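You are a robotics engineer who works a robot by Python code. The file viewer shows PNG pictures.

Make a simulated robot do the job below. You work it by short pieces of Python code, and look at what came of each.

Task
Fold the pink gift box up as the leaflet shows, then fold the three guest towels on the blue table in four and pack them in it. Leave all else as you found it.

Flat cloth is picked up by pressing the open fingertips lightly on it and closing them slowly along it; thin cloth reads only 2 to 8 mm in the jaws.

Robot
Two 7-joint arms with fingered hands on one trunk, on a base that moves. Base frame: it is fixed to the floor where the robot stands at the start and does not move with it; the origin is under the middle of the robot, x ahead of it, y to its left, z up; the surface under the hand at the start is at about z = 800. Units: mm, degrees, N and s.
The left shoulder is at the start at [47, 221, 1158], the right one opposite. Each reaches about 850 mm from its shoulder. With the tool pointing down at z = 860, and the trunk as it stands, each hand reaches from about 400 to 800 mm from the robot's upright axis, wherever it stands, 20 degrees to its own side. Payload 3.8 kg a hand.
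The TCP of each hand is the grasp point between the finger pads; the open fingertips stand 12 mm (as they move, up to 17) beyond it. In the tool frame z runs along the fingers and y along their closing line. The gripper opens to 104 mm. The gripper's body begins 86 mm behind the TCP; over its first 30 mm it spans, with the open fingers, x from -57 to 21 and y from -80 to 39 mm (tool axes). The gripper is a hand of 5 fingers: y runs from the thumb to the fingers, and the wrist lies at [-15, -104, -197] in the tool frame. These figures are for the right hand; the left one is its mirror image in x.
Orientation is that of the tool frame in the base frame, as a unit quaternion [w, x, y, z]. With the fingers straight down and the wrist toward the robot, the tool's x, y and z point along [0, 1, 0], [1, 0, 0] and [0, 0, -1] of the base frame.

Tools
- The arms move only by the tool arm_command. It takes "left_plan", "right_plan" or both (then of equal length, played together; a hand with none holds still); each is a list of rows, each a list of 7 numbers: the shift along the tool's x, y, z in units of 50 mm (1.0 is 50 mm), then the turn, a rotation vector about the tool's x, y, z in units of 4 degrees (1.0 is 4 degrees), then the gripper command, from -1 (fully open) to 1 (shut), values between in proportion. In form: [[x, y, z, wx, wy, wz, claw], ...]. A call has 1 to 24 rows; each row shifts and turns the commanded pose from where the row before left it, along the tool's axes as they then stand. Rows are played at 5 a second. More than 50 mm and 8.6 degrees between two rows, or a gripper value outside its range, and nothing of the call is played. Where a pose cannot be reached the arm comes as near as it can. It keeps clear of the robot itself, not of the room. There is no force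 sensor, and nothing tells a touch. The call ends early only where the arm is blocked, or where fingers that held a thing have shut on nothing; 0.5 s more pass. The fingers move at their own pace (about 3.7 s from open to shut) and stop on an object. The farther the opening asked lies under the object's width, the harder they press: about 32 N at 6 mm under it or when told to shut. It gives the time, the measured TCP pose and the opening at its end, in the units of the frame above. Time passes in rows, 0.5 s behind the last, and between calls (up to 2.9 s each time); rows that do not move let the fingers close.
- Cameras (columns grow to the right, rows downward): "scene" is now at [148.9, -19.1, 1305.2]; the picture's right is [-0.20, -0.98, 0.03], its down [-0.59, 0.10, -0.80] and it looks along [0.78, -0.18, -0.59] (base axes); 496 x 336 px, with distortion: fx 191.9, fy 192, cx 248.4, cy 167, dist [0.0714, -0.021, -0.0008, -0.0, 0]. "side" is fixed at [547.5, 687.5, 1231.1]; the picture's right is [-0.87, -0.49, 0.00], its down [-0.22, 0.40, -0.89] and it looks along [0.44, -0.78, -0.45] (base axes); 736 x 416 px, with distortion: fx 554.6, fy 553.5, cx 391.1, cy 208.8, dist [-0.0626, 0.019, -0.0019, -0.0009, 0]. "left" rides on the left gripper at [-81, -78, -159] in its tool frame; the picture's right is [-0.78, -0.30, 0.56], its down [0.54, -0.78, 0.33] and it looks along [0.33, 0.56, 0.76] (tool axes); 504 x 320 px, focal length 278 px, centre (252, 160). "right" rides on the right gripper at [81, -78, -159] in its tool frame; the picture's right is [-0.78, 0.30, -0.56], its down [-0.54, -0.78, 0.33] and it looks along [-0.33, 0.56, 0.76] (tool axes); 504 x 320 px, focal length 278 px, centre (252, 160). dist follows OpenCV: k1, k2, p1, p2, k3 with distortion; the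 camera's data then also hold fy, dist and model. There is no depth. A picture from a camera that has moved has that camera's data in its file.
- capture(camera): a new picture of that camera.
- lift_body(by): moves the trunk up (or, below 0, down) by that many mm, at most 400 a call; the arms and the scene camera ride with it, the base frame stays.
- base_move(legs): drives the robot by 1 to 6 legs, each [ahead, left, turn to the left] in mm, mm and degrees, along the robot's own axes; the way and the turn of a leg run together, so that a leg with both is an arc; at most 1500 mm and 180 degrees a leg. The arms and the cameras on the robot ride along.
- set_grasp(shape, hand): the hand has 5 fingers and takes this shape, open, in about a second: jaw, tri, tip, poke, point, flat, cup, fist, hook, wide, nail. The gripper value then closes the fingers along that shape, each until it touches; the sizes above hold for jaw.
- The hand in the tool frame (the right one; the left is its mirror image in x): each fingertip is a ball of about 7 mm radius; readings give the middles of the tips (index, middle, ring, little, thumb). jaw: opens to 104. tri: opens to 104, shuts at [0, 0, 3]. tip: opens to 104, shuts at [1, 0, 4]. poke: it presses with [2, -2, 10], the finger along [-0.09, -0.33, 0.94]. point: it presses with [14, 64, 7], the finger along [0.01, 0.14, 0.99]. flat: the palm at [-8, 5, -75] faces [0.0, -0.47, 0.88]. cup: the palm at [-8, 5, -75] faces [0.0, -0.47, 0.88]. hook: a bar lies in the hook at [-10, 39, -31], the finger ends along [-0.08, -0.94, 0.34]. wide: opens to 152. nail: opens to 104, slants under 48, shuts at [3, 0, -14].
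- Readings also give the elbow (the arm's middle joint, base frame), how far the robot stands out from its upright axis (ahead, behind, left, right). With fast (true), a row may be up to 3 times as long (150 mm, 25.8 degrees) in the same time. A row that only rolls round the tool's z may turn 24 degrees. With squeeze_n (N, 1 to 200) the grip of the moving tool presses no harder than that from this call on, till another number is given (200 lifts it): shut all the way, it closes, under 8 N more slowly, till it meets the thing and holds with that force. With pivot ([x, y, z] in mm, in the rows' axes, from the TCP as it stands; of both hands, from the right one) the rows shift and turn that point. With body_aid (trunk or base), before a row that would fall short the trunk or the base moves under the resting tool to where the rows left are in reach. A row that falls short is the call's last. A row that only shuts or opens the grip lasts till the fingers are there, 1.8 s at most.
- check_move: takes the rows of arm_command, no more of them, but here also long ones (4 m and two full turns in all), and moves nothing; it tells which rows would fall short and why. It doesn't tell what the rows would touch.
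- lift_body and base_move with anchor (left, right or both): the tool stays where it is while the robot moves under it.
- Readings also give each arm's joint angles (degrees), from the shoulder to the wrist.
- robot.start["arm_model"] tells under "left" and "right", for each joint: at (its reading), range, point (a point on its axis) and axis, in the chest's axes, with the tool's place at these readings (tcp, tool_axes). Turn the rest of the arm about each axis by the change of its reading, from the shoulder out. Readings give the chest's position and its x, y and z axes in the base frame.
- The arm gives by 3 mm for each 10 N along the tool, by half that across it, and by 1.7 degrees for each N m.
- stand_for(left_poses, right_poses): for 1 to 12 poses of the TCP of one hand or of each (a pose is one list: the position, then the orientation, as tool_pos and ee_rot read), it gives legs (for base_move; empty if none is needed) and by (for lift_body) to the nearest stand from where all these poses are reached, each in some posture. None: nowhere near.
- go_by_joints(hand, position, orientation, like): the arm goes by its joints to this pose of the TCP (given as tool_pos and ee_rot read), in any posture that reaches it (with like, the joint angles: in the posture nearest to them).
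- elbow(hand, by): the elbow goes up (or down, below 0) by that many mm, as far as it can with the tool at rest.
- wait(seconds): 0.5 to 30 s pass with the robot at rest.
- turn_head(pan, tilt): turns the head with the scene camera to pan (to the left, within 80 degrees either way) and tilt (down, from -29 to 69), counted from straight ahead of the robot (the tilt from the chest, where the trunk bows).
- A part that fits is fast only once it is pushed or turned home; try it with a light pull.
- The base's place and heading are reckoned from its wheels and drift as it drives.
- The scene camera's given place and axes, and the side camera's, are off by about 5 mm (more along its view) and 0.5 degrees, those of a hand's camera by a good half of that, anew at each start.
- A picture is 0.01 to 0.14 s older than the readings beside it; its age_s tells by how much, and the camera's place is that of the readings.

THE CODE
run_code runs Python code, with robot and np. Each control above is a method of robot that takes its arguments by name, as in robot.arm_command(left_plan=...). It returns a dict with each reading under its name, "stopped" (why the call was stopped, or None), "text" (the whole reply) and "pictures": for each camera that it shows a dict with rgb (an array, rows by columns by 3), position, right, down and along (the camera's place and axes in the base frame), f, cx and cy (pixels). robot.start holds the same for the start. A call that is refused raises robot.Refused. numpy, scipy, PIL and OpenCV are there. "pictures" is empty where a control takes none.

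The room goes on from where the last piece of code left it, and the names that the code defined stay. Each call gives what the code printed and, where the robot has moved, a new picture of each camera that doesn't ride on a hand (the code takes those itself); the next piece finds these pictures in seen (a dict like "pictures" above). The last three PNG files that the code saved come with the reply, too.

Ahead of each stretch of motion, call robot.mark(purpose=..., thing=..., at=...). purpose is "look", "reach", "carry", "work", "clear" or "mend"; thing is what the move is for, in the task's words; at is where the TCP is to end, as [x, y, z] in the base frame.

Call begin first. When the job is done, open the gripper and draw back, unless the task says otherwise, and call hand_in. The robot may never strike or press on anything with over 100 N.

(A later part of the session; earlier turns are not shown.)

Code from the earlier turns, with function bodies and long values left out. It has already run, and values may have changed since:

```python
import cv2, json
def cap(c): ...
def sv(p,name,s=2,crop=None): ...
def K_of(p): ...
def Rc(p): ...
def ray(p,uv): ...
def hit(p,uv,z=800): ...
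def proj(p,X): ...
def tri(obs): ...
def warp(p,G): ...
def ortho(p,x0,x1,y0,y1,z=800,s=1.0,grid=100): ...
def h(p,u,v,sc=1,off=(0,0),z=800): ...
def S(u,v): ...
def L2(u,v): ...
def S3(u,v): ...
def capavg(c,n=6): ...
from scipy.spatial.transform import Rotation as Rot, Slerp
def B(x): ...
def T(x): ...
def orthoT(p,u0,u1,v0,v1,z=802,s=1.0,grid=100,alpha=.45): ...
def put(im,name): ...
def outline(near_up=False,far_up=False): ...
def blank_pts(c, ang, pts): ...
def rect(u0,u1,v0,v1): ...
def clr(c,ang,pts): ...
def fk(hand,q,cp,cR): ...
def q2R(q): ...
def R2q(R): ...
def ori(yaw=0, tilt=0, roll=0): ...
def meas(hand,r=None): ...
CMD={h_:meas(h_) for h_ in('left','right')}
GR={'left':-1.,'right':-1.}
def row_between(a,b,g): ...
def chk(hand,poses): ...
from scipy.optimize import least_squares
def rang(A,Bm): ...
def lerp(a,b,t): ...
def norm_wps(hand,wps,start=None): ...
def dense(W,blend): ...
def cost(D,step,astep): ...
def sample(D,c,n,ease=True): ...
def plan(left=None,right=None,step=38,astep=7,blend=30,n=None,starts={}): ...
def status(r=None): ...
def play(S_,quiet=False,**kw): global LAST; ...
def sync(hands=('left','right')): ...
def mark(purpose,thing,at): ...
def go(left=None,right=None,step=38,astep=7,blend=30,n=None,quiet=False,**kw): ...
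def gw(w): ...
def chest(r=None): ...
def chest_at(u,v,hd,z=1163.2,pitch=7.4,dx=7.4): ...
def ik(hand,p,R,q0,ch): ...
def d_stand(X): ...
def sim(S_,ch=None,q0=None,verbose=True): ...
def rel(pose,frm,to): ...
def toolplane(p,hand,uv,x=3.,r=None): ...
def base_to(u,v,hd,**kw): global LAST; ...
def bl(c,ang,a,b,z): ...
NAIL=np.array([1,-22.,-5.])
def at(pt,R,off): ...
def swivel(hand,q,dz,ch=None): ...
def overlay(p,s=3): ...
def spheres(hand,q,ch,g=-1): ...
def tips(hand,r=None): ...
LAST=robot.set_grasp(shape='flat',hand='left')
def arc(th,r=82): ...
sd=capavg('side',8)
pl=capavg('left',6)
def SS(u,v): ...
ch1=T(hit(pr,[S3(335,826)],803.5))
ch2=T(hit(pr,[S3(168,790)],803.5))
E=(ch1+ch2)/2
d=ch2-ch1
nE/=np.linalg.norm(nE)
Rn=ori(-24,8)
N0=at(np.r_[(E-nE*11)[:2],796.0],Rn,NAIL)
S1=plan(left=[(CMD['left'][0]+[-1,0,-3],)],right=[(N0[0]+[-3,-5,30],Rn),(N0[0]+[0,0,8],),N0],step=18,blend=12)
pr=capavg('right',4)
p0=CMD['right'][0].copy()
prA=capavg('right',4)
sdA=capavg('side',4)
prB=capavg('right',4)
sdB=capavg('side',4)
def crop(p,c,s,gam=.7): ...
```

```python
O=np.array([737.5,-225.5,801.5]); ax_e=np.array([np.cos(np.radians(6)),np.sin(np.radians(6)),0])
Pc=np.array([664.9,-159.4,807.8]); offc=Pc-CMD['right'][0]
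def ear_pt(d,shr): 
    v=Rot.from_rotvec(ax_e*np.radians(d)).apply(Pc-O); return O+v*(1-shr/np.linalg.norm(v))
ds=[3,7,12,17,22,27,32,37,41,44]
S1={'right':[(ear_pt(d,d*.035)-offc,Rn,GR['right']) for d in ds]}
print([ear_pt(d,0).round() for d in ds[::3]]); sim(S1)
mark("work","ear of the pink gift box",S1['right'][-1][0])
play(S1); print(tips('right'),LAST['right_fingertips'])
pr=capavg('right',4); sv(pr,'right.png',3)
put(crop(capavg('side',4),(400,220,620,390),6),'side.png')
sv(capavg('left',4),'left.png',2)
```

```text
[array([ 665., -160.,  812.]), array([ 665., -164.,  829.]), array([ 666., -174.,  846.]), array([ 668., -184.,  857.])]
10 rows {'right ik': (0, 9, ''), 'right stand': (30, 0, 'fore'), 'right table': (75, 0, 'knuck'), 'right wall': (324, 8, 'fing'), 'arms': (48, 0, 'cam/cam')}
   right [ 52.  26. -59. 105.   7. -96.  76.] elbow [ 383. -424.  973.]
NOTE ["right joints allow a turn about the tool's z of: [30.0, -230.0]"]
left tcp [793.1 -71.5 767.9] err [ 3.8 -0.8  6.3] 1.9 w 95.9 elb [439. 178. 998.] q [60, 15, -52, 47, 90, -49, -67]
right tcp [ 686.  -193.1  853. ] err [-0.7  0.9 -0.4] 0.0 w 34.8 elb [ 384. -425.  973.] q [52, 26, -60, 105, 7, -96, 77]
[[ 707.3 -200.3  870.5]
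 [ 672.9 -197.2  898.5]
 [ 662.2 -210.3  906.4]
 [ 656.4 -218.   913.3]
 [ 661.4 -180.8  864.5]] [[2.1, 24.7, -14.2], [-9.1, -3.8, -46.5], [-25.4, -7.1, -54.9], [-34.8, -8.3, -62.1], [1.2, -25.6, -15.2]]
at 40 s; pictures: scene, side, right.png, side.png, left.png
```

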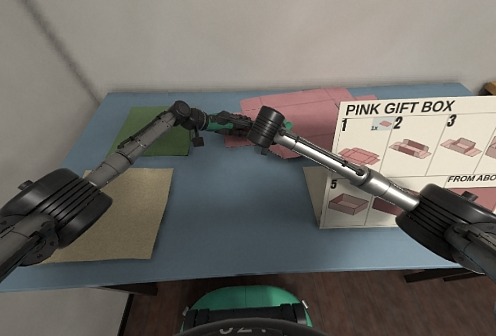

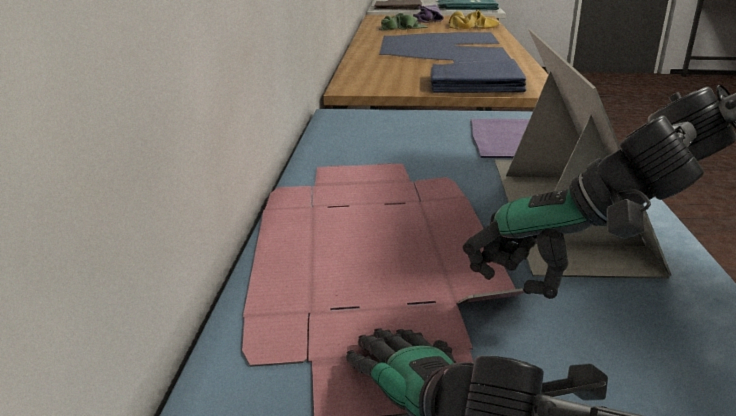

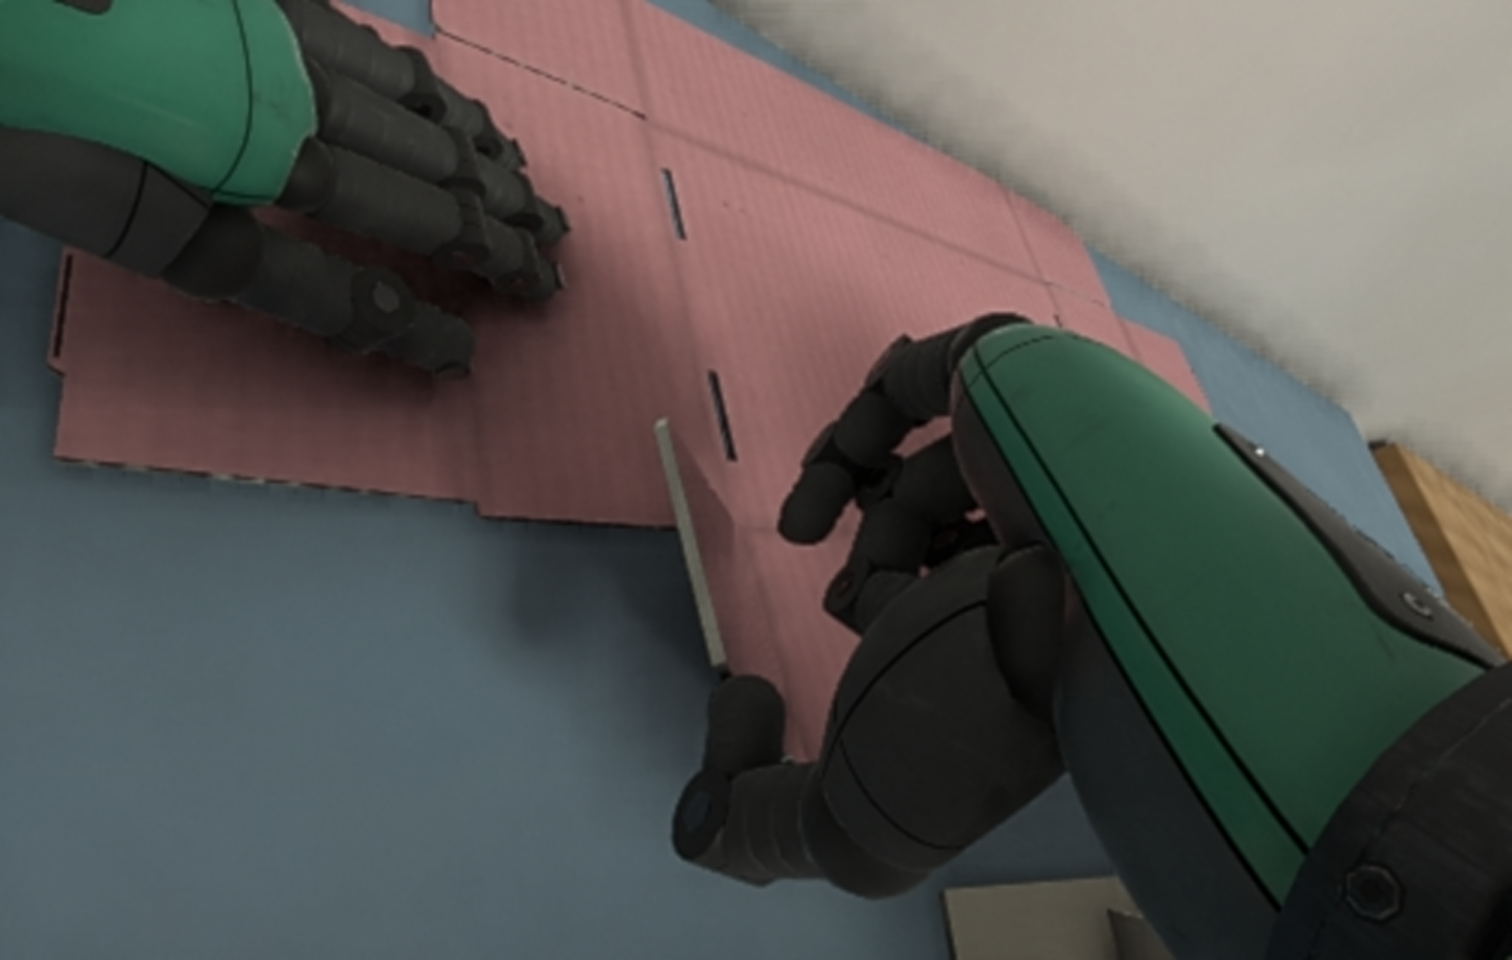

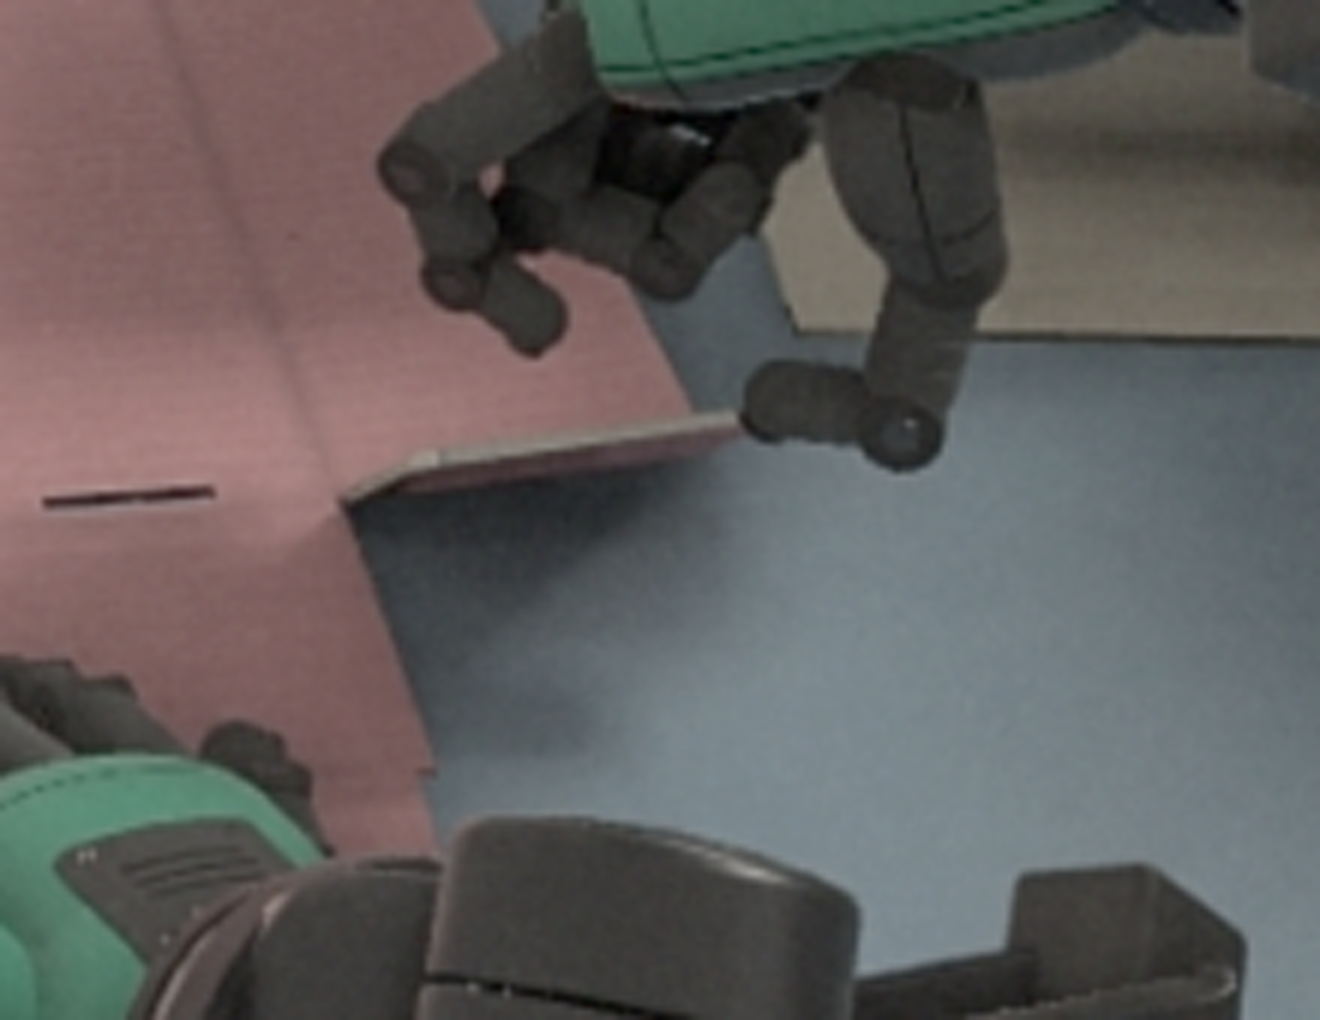

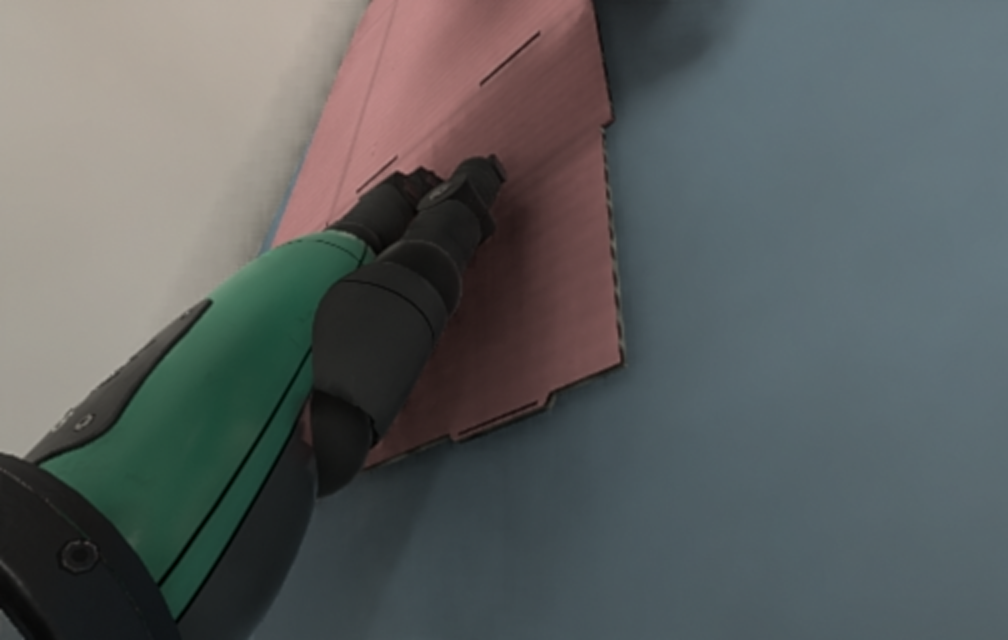

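```python
HB,HA=92.5,148.
def rot_about(P,o,ax,deg): return Rot.from_rotvec(np.array(ax,float)*np.radians(deg)).apply(np.array(P,float)-o)+o
BX=dict(u=838.,v=-365.,ang=8.,z=803.,wP=10.,wM=0.,ePP=42.,ePM=0.,eMP=0.,eMM=0.,oP=0.,oM=0.,iP=0.,iM=0.)
# w<b-sign>, e<b-sign><a-sign>, o<a-sign>, i<a-sign>; local axes (a,b,z), z=0 on the inner face
SG={'P':1,'M':-1}; HZ=-1.4; OW=81.5; SP=8.
def loc(bx,panel,P):
    P=np.atleast_2d(np.array(P,float))
    if P.shape[1]==2: P=np.c_[P,np.zeros(len(P))]
    k=panel[0]
    if k=='e': sa=SG[panel[2]]; P=rot_about(P,[sa*HA,0,HZ],[0,-sa,0],bx[panel])
    if k in 'ew': sb=SG[panel[1]]; P=rot_about(P,[0,sb*HB,HZ],[sb,0,0],bx['w'+panel[1]])
    if k in 'io':
        sa=SG[panel[1]]
        if k=='i':
            P=rot_about(P,[sa*(HA+OW+SP),0,HZ],[0,-sa,0],bx[panel]/2);P=rot_about(P,[sa*(HA+OW),0,HZ],[0,-sa,0],bx[panel]/2)
        P=rot_about(P,[sa*HA,0,HZ],[0,-sa,0],bx['o'+panel[1]])
    return P
def bxR(bx):
    an=np.radians(bx['ang']); return np.array([[-np.sin(an),np.cos(an),0],[-np.cos(an),-np.sin(an),0],[0,0,1]])
def wp(bx,panel,P): return (loc(bx,panel,P)@bxR(bx)+[bx['u'],bx['v'],bx['z']]).squeeze()
def polys():
    out=[('b',[(HA,HB),(-HA,HB),(-HA,-HB),(HA,-HB)])]
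    for s,sb in SG.items():
        out.append(('w'+s,[(HA,sb*HB),(HA,sb*175),(-HA,sb*175),(-HA,sb*HB)]))
        out.append(('o'+s,[(sb*HA,93),(sb*233,93),(sb*233,-93),(sb*HA,-93)]))
        out.append(('i'+s,[(sb*237,89.5),(sb*321,86),(sb*321,-86),(sb*237,-89.5)]))
        for t,sa in SG.items():
            out.append(('e'+s+t,[(sa*a,sb*b) for a,b in((HA,95.5),(HA,173.5),(210,170),(234.5,158),(234.5,99.5),(230.5,95.5))]))
            out.append(('b',[(sa*141,sb*30.5),(sa*144.5,sb*30.5),(sa*144.5,sb*66.5),(sa*141,sb*66.5)]))
    return out
def draw(p,bx,s=3,c=None,gam=.8):
    c=c or (0,0,p['rgb'].shape[1],p['rgb'].shape[0]); im=crop(p,c,s,gam)
    for nm,P_ in polys():
        X=wp(bx,nm,P_);X=np.concatenate([np.linspace(X[i],X[(i+1)%len(X)],8) for i in range(len(X))])
        uv=(proj(p,B(X))-c[:2]+.5)*s-.5
        for a,b in zip(uv,uv[1:]):
            if np.isfinite([a,b]).all() and abs(np.r_[a,b]).max()<1e4: cv2.line(im,tuple(np.round(a).astype(int).tolist()),tuple(np.round(b).astype(int).tolist()),(0,255,255),1,cv2.LINE_AA)
    return im
def fit(bx,keys,obs):
    def res(x):
        b=dict(bx,**dict(zip(keys,x))); return np.concatenate([proj(p,B(wp(b,nm,P_)))-uv for p,nm,P_,uv in obs])
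    s=least_squares(res,[bx[k] for k in keys],loss='soft_l1'); b=dict(bx,**{k:round(float(v),1) for k,v in zip(keys,s.x)})
    print({k:b[k] for k in keys},'res px',np.linalg.norm(s.fun.reshape(-1,2),axis=1).round(1)); return b
sd=capavg('side',4)
obs=[(pr,'b',(142.7,66.5),S3(732,459)),(pr,'b',(142.7,30.5),S3(713,372)),(pr,'b',(142.7,-30.5),S3(683,238)),(pr,'b',(142.7,-66.5),S3(666,170)),(pr,'b',(148,-94.5),S3(646,118)),
 (pr,'iP',(321,86),S3(55,457)),(pr,'oP',(233,93),S3(478,515)),(pr,'ePP',(234.5,158),S3(725,664)),(pr,'ePP',(234.5,99.5),S3(666,424))]
BX=fit(BX,['u','v','ang','z','wP','ePP'],obs)
put(draw(pr,BX),'right.png'); put(draw(sd,BX,3,(220,140,640,416)),'side.png')
```

```text
{'u': 853.2, 'v': -367.8, 'ang': 7.1, 'z': 803.5, 'wP': 4.5, 'ePP': 41.8} res px [0.4 0.2 0.8 0.4 0.8 0.6 1.7 0.4 0.5]
at 40 s; pictures: right.png, side.png
```

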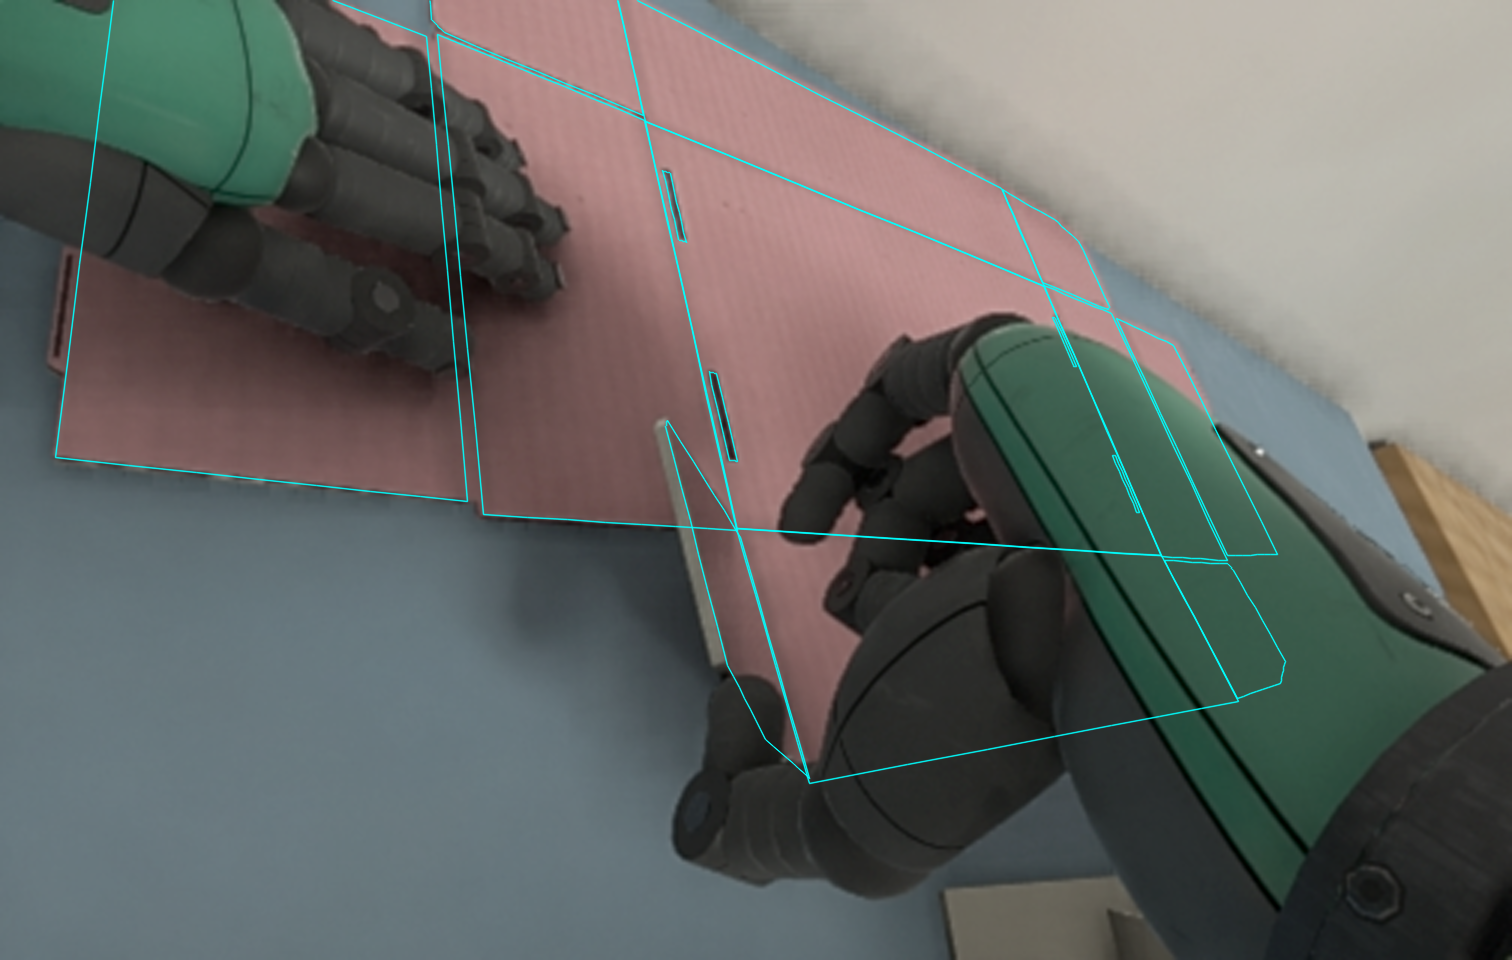

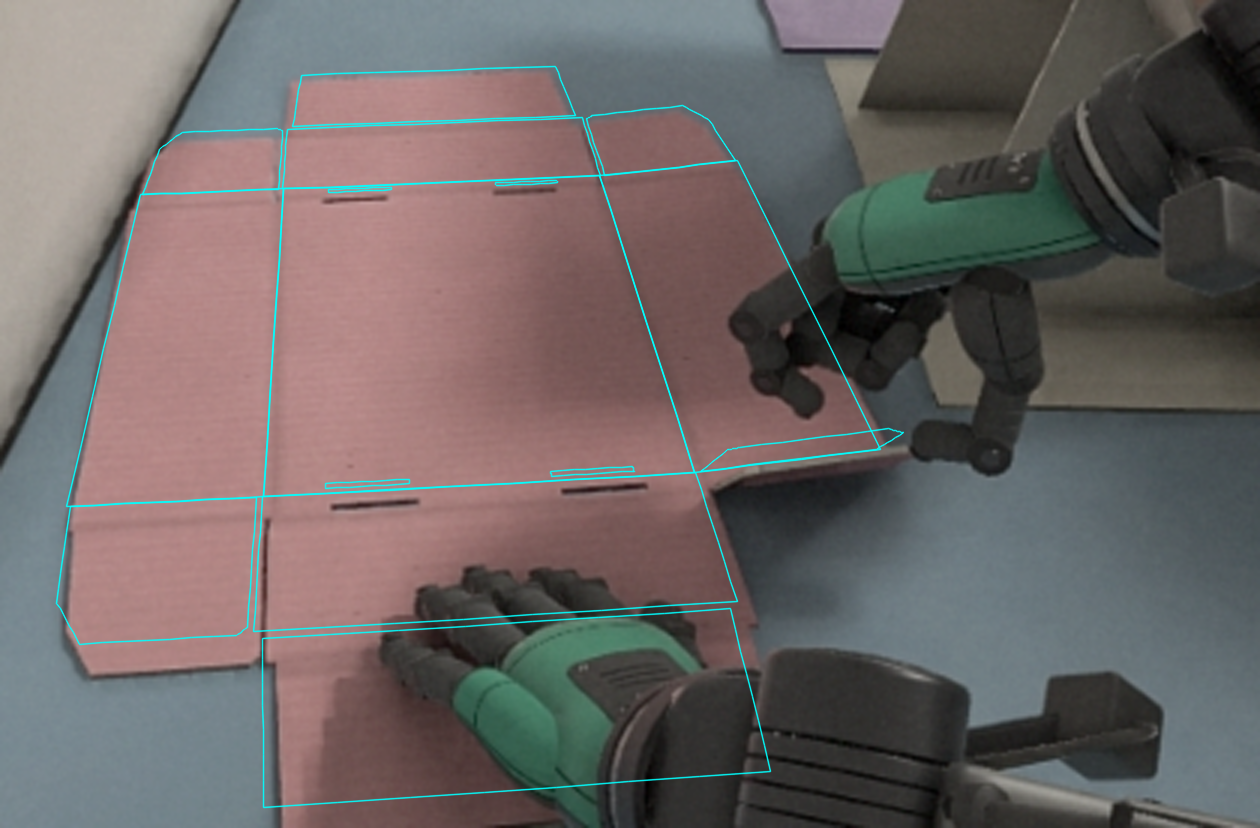

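```python
O=wp(BX,'b',(148,HB,HZ)); ax_w=bxR(BX)[0]
Pc=CMD['right'][0]+offc; print(O,Pc,np.linalg.norm(Pc-O))
def wall_pt(d,shr): 
    v=Rot.from_rotvec(ax_w*np.radians(d)).apply(Pc-O); return O+v*(1-shr/np.linalg.norm(v))
ds=[3,7,12,17,22,27,32,37,42,45]
S1={'right':[(wall_pt(d,min(1.5,d*.08))-offc,Rn,GR['right']) for d in ds]}
print([wall_pt(d,0).round() for d in ds[::3]]); sim(S1)
mark("work","near long wall of the pink gift box",S1['right'][-1][0])
play(S1); print(tips('right'),LAST['right_fingertips'])
pr=capavg('right',4); put(draw(pr,dict(BX,wP=49.5)),'right.png')
put(crop(capavg('side',4),(300,140,620,390),4),'side.png')
```

```text
[ 743.11627719 -232.36800979  802.1       ] [ 668.6041931  -184.86566421  856.10058183] 103.55957873942516
[array([ 672., -185.,  860.]), array([ 687., -183.,  874.]), array([ 707., -180.,  884.]), array([ 726., -178.,  888.])]
10 rows {'right ik': (0, 9, ''), 'right stand': (14, 9, 'fore'), 'right table': (119, 0, 'upper'), 'right wall': (266, 9, 'fing'), 'arms': (87, 9, 'fing/fing')}
   right [ 59.  20. -58.  92.  10. -93.  71.] elbow [ 414. -397.  997.]
NOTE ["right joints allow a turn about the tool's z of: [50.0, -150.0]"]
left tcp [792.4 -70.4 766.5] err [3.2 0.3 4.9] 1.7 w 95.9 elb [438. 177. 998.] q [60, 15, -52, 47, 90, -49, -67]
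right tcp [ 745.  -187.6  884.6] err [ 0.5 -0.1  0.1] 0.2 w 34.5 elb [ 416. -397.  998.] q [60, 20, -58, 92, 10, -93, 72]
[[ 766.4 -194.9  902.1]
 [ 731.9 -191.8  930.1]
 [ 721.2 -204.9  937.9]
 [ 715.3 -212.5  944.9]
 [ 721.1 -174.8  895.9]] [[2.1, 24.7, -14.2], [-9.1, -3.8, -46.5], [-25.4, -7.1, -54.9], [-34.8, -8.3, -62.1], [2.0, -25.2, -15.0]]
at 43 s; pictures: scene, side, right.png, side.png
```

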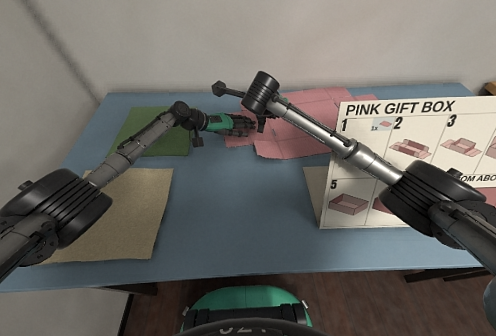

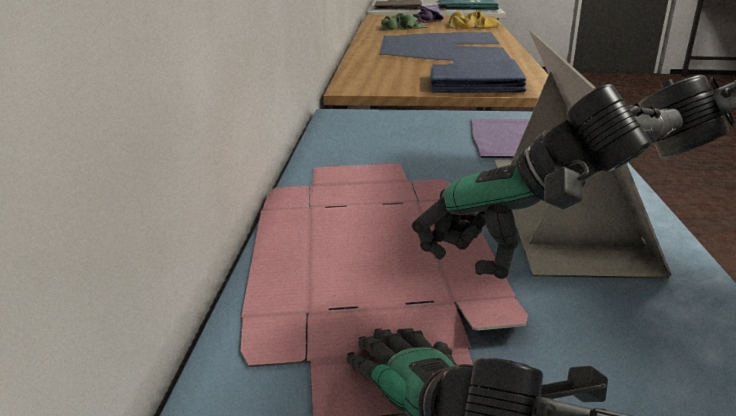

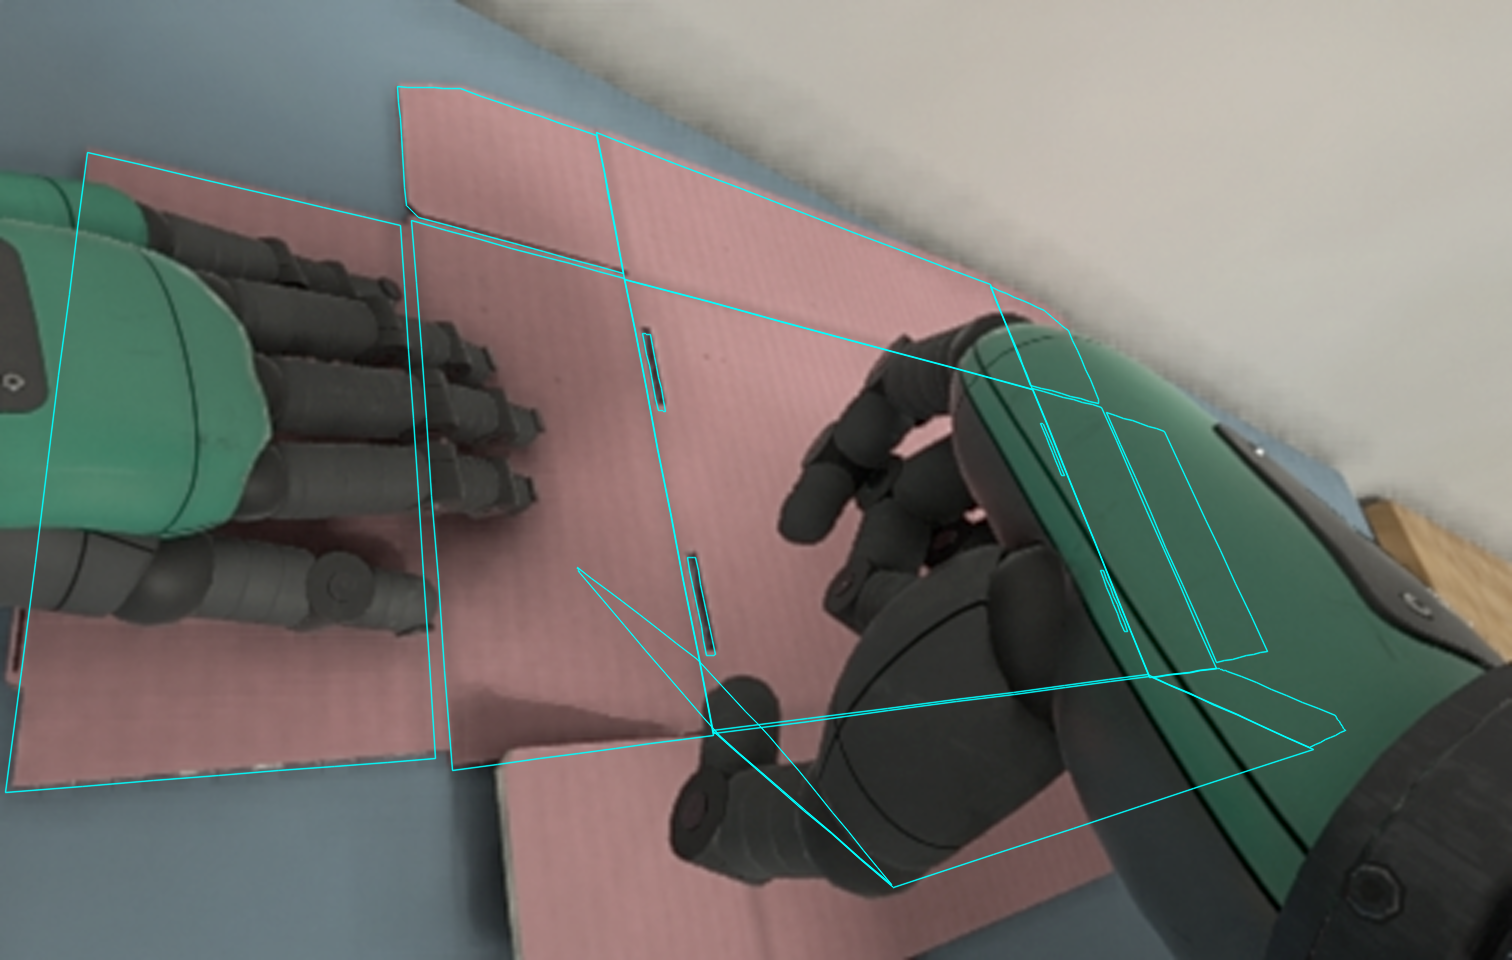

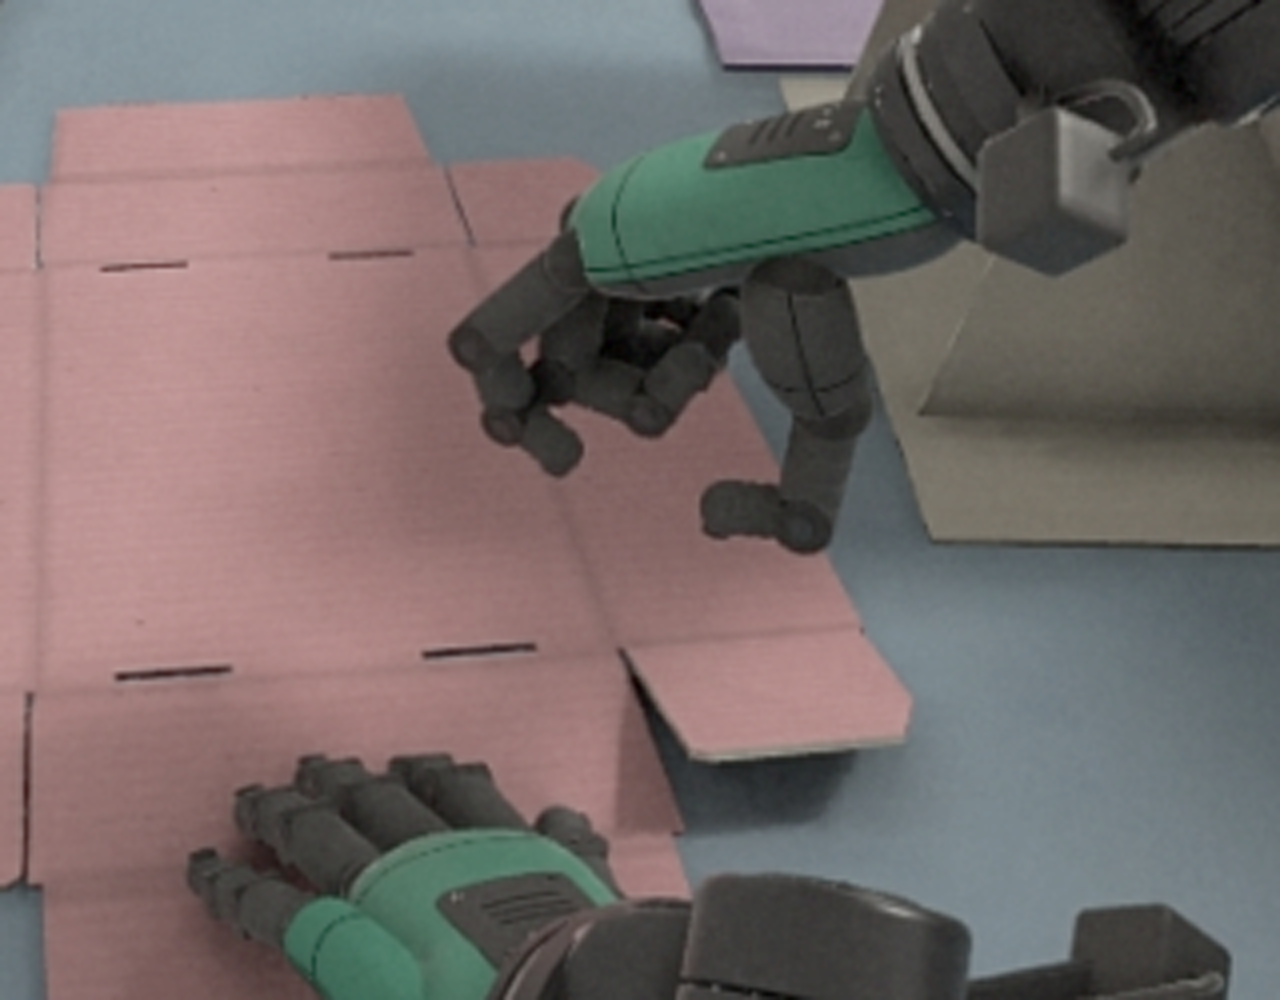

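```python
obs=[(pr,'b',(142.7,66.5),S3(710,654)),(pr,'b',(142.7,30.5),S3(691,556)),(pr,'b',(142.7,-30.5),S3(661,409)),(pr,'b',(142.7,-66.5),S3(645,328)),(pr,'b',(148,-94.5),S3(623,271)),
 (pr,'iP',(321,86),S3(8,789)),(pr,'iP',(321,-86),S3(88,152)),(pr,'eMP',(234.5,-158),S3(397,84)),(pr,'wM',(148,-175),S3(596,128)),(pr,'ePP',(234.5,99.5),S3(504,766)),(pr,'ePP',(230.5,95.5),S3(514,753))]
BX=fit(dict(BX,wP=0,ePP=16),['u','v','ang','z','ePP'],obs)
sc=capavg('scene',6); sd=capavg('side',6)
put(draw(sc,BX,5,(90,70,400,270)),'scene.png')
put(draw(sd,BX,3,(220,140,700,416)),'side.png')
```

```text
{'u': 854.6, 'v': -367.8, 'ang': 7.2, 'z': 803.5, 'ePP': 17.3} res px [0.8 0.7 0.3 1.2 0.7 0.2 0.8 0.2 0.9 1.3 0.5]
at 43 s; pictures: scene.png, side.png
```

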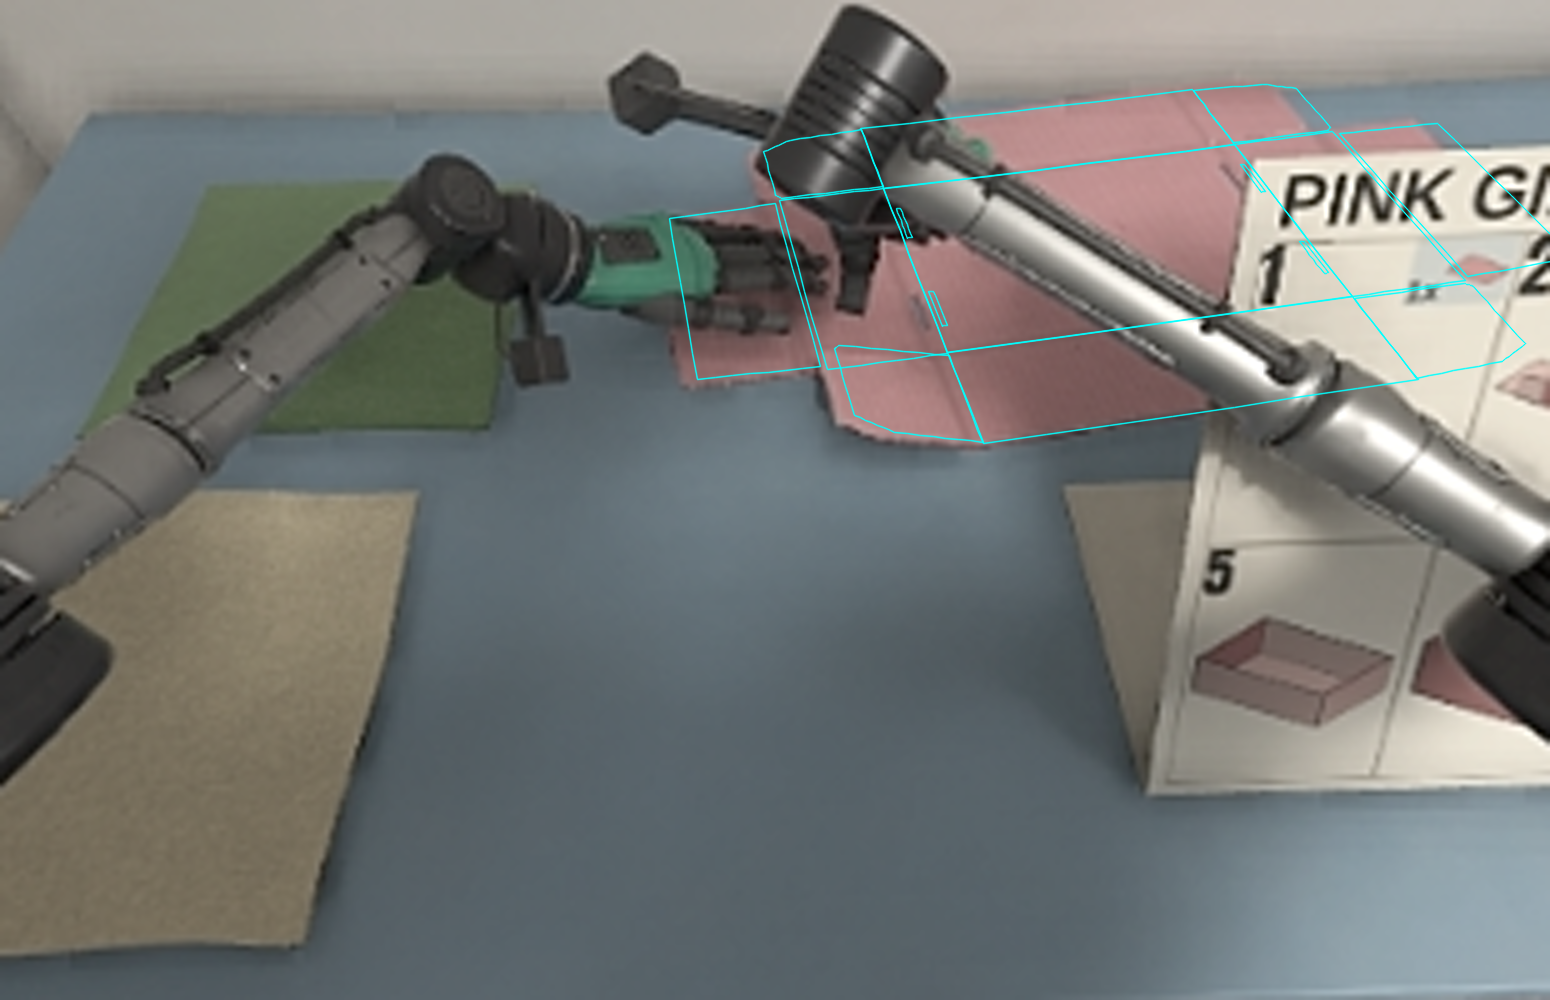

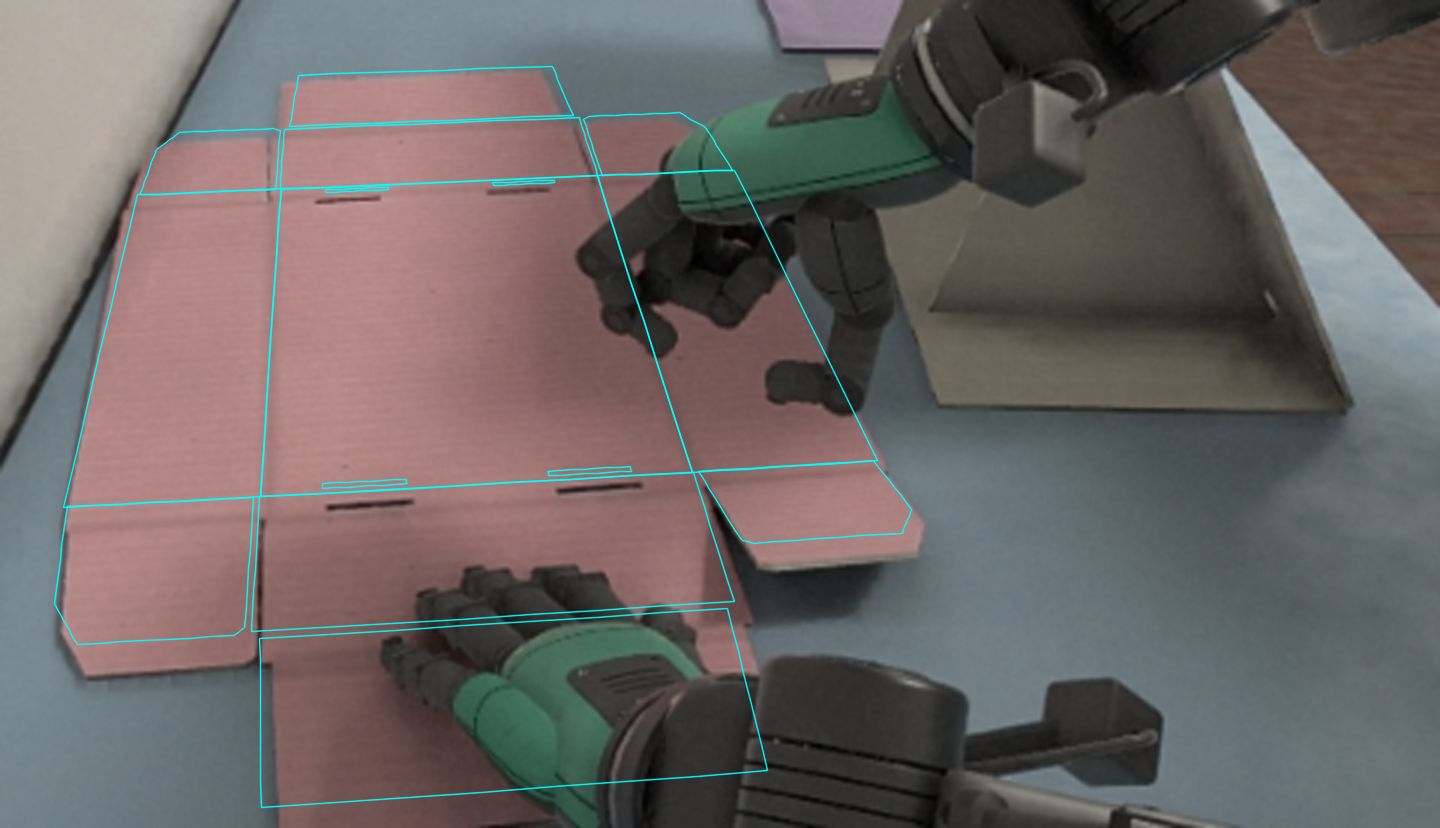

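```python
def d_stand(X):
    a=np.array([439,803.]);b=np.array([587,1069.]);c=np.array([630,803.]);Q=X[:,[0,2]]
    def sg(a,b): t=np.clip((Q-a)@(b-a)/((b-a)@(b-a)),0,1);return np.linalg.norm(Q-a-t[:,None]*(b-a),axis=1)
    d1=np.hypot(sg(a,b),np.maximum(0,np.maximum(X[:,1]+286,-720-X[:,1])))
    d2=np.hypot(sg(a+(b-a)*.8,c),np.maximum(0,np.maximum(X[:,1]+355,-650-X[:,1])))
    return np.minimum(d1,d2)
def bp(bx,a,b,h,z0=None): 
    X=wp(bx,'b',(a,b)); X[2]=(bx['z']-3 if z0 is None else z0)+h; return X
INAIL=np.array([2,20.5,-5.2])
Rh=ori(-30,0); HR=at(bp(BX,128,150,0,799.5),Rh,INAIL); print(HR[0])
S1=plan(right=[(HR[0]+[8,8,45],Rh),(HR[0]+[0,0,10],),HR],step=22,blend=15); sim(S1)
mark("reach","pink gift box blank",HR[0])
play(S1); print(tips('right'),LAST['right_fingertips'])
# left hand up and to the ear
RL=ori(-90+BX['ang'],45); ZL=803.
pre=(bp(BX,262,138,62,ZL),RL)
mark("reach","ear of the pink gift box",pre[0])
S2=plan(left=[(CMD['left'][0]+[-5,5,40],),(bp(BX,300,90,85,ZL),ori(-80,30))]); sim(S2); play(S2,True)
LAST=robot.set_grasp(shape='jaw',hand='left')
S2=plan(left=[pre+(gw(30),)],n=8); sim(S2); play(S2); print(tips('left'),LAST['left_fingertips'])
pl=capavg('left',4); put(draw(pl,BX),'left.png')
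```

```text
[ 670.98662013 -251.09135407  794.3       ]
8 rows {'right ik': (0, 7, ''), 'right stand': (0, 7, 'fore'), 'right table': (59, 7, 'knuck'), 'right wall': (274, 0, 'fing'), 'arms': (93, 0, 'fing/fing')}
   right [ 45.  33. -55. 103.  13. -91.  79.] elbow [ 353. -455.  965.]
NOTE ["right joints allow a turn about the tool's z of: [40.0, -220.0]"]
left tcp [792.3 -70.9 767.8] err [ 3.  -0.3  6.2] 1.8 w 0.0 elb [439. 177. 997.] q [60, 15, -52, 47, 90, -49, -67]
right tcp [ 672.3 -252.1  795.9] err [ 1.3 -1.   1.6] 0.6 w 34.5 elb [ 354. -457.  965.] q [46, 33, -56, 103, 12, -91, 79]
[[ 694.1 -261.9  811.4]
 [ 664.  -258.   842.3]
 [ 653.  -270.5  850.7]
 [ 647.2 -278.1  857.8]
 [ 651.2 -237.8  810.7]] [[2.4, 23.9, -15.3], [-9.1, -3.8, -46.5], [-25.4, -7.1, -54.9], [-34.8, -8.3, -62.1], [2.0, -25.2, -15.0]]
6 rows {'left ik': (0, 5, ''), 'left stand': (242, 5, 'fing'), 'left table': (46, 0, 'knuck'), 'left wall': (176, 5, 'upper'), 'arms': (61, 5, 'fing/cam')}
   left [ 54.  27. -43.  72. 105. -59. -66.] elbow [408. 239. 988.]
NOTE ["left joints allow a turn about the tool's z of: [60.0, -230.0]"]
8 rows {'left ik': (0, 7, ''), 'left stand': (214, 7, 'fing'), 'left table': (80, 7, 'j6'), 'left wall': (172, 0, 'upper'), 'arms': (29, 7, 'fing/cam')}
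   left [ 42.  23. -38.  75. 117. -56. -82.] elbow [373. 225. 944.]
NOTE ["left joints allow a turn about the tool's z of: [110.0, -40.0]"]
left tcp [ 685.8 -124.7  865.1] err [1.  0.5 0.1] 0.3 w 31.3 elb [373. 224. 942.] q [42, 23, -38, 75, 116, -56, -82]
right tcp [ 672.8 -251.1  796.5] err [ 1.8 -0.   2.2] 0.7 w 35.4 elb [ 354. -457.  965.] q [46, 33, -56, 103, 12, -91, 79]
[[ 681.6 -141.9  875.3]
 [ 699.  -142.2  878.5]
 [ 714.8 -137.2  881.5]
 [ 729.9 -128.1  891.6]
 [ 684.  -111.6  847.3]] [[-6.4, 18.9, 4.4], [10.8, 23.0, 3.9], [27.1, 23.1, -0.2], [43.2, 25.2, -12.4], [-0.1, -21.9, 3.3]]
at 50 s; pictures: scene, side, left.png
```

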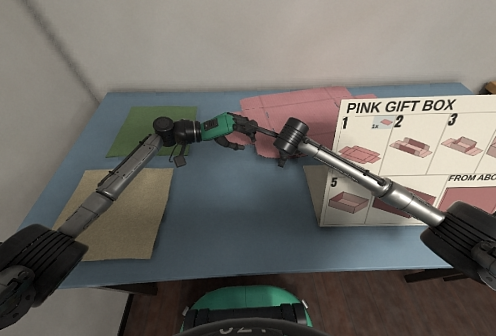

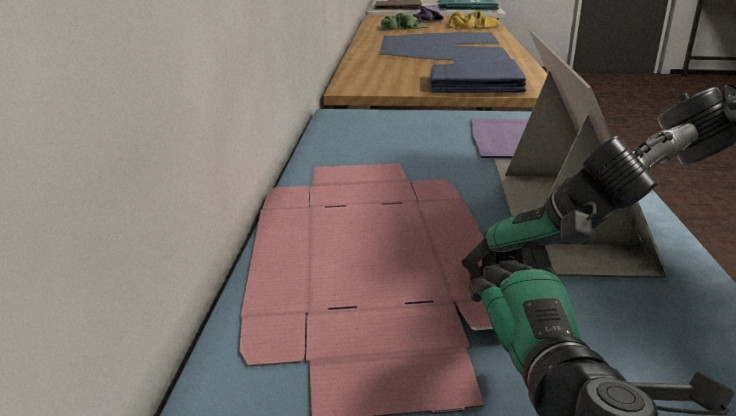

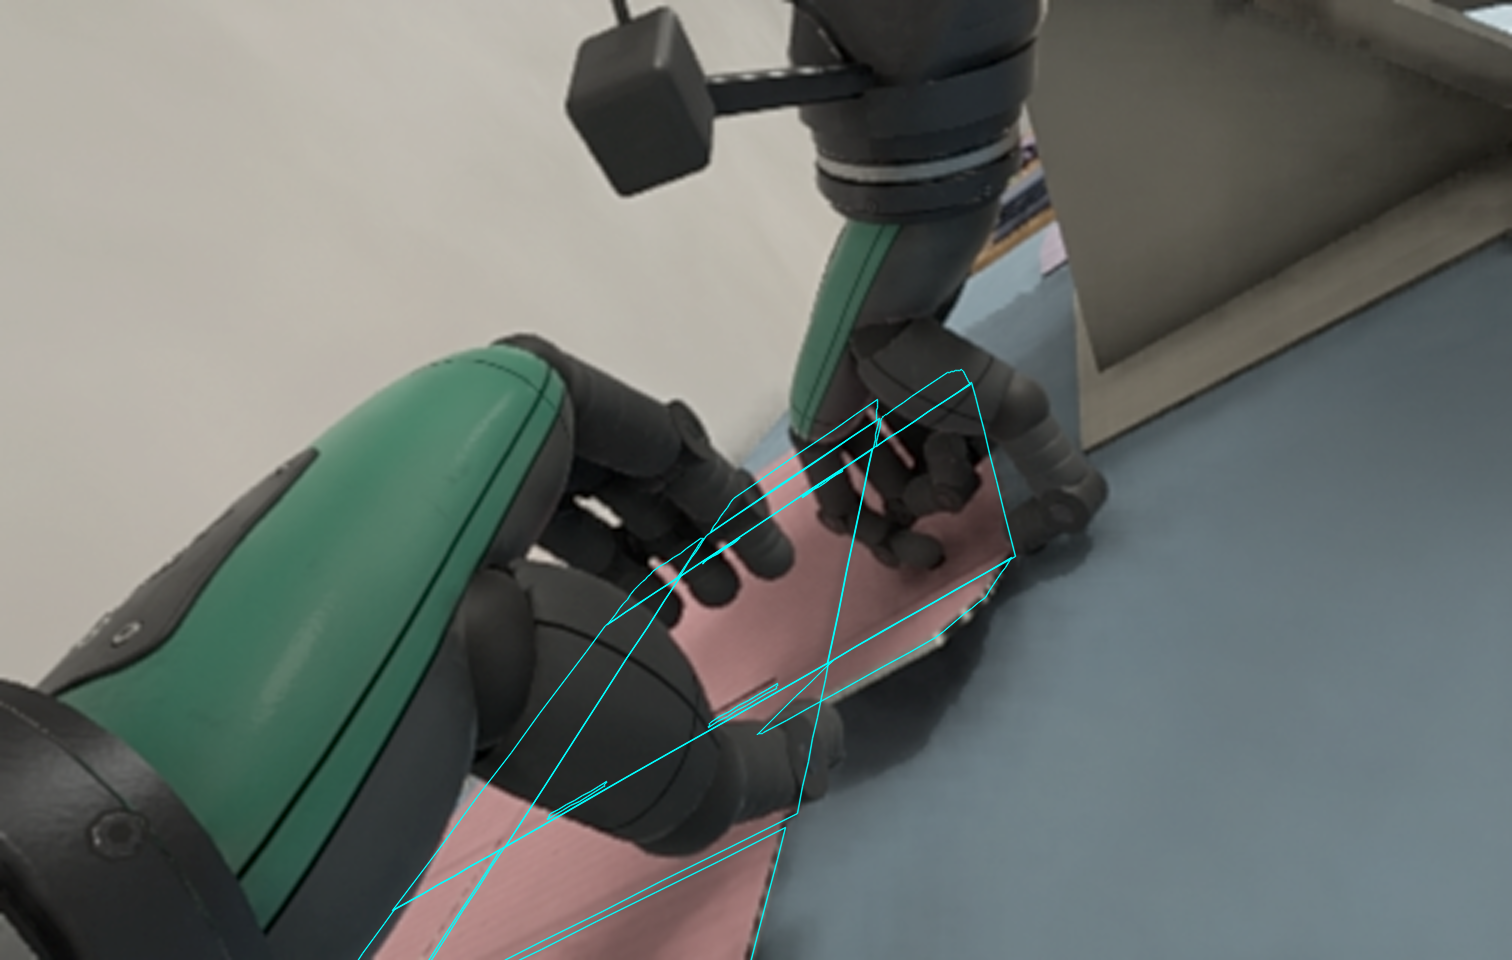

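```python
sd=capavg('side',6); pr=capavg('right',4)
for k,a,b in(('front-left',(669,276),(664,276)),('back-left',(532,275),(527,275))): print(k,T(hit(sd,[a],805)).round(),T(hit(sd,[b],805)).round())
put(crop(sd,(440,20,736,330),4),'side.png'); sv(pr,'right.png',3)
sc=capavg('scene',6); put(crop(sc,(160,90,340,200),8),'scene.png')
```

```text
front-left [ 437. -285.  805.] [ 444. -285.  805.]
back-left [ 628. -284.  805.] [ 635. -284.  805.]
at 50 s; pictures: side.png, right.png, scene.png
```

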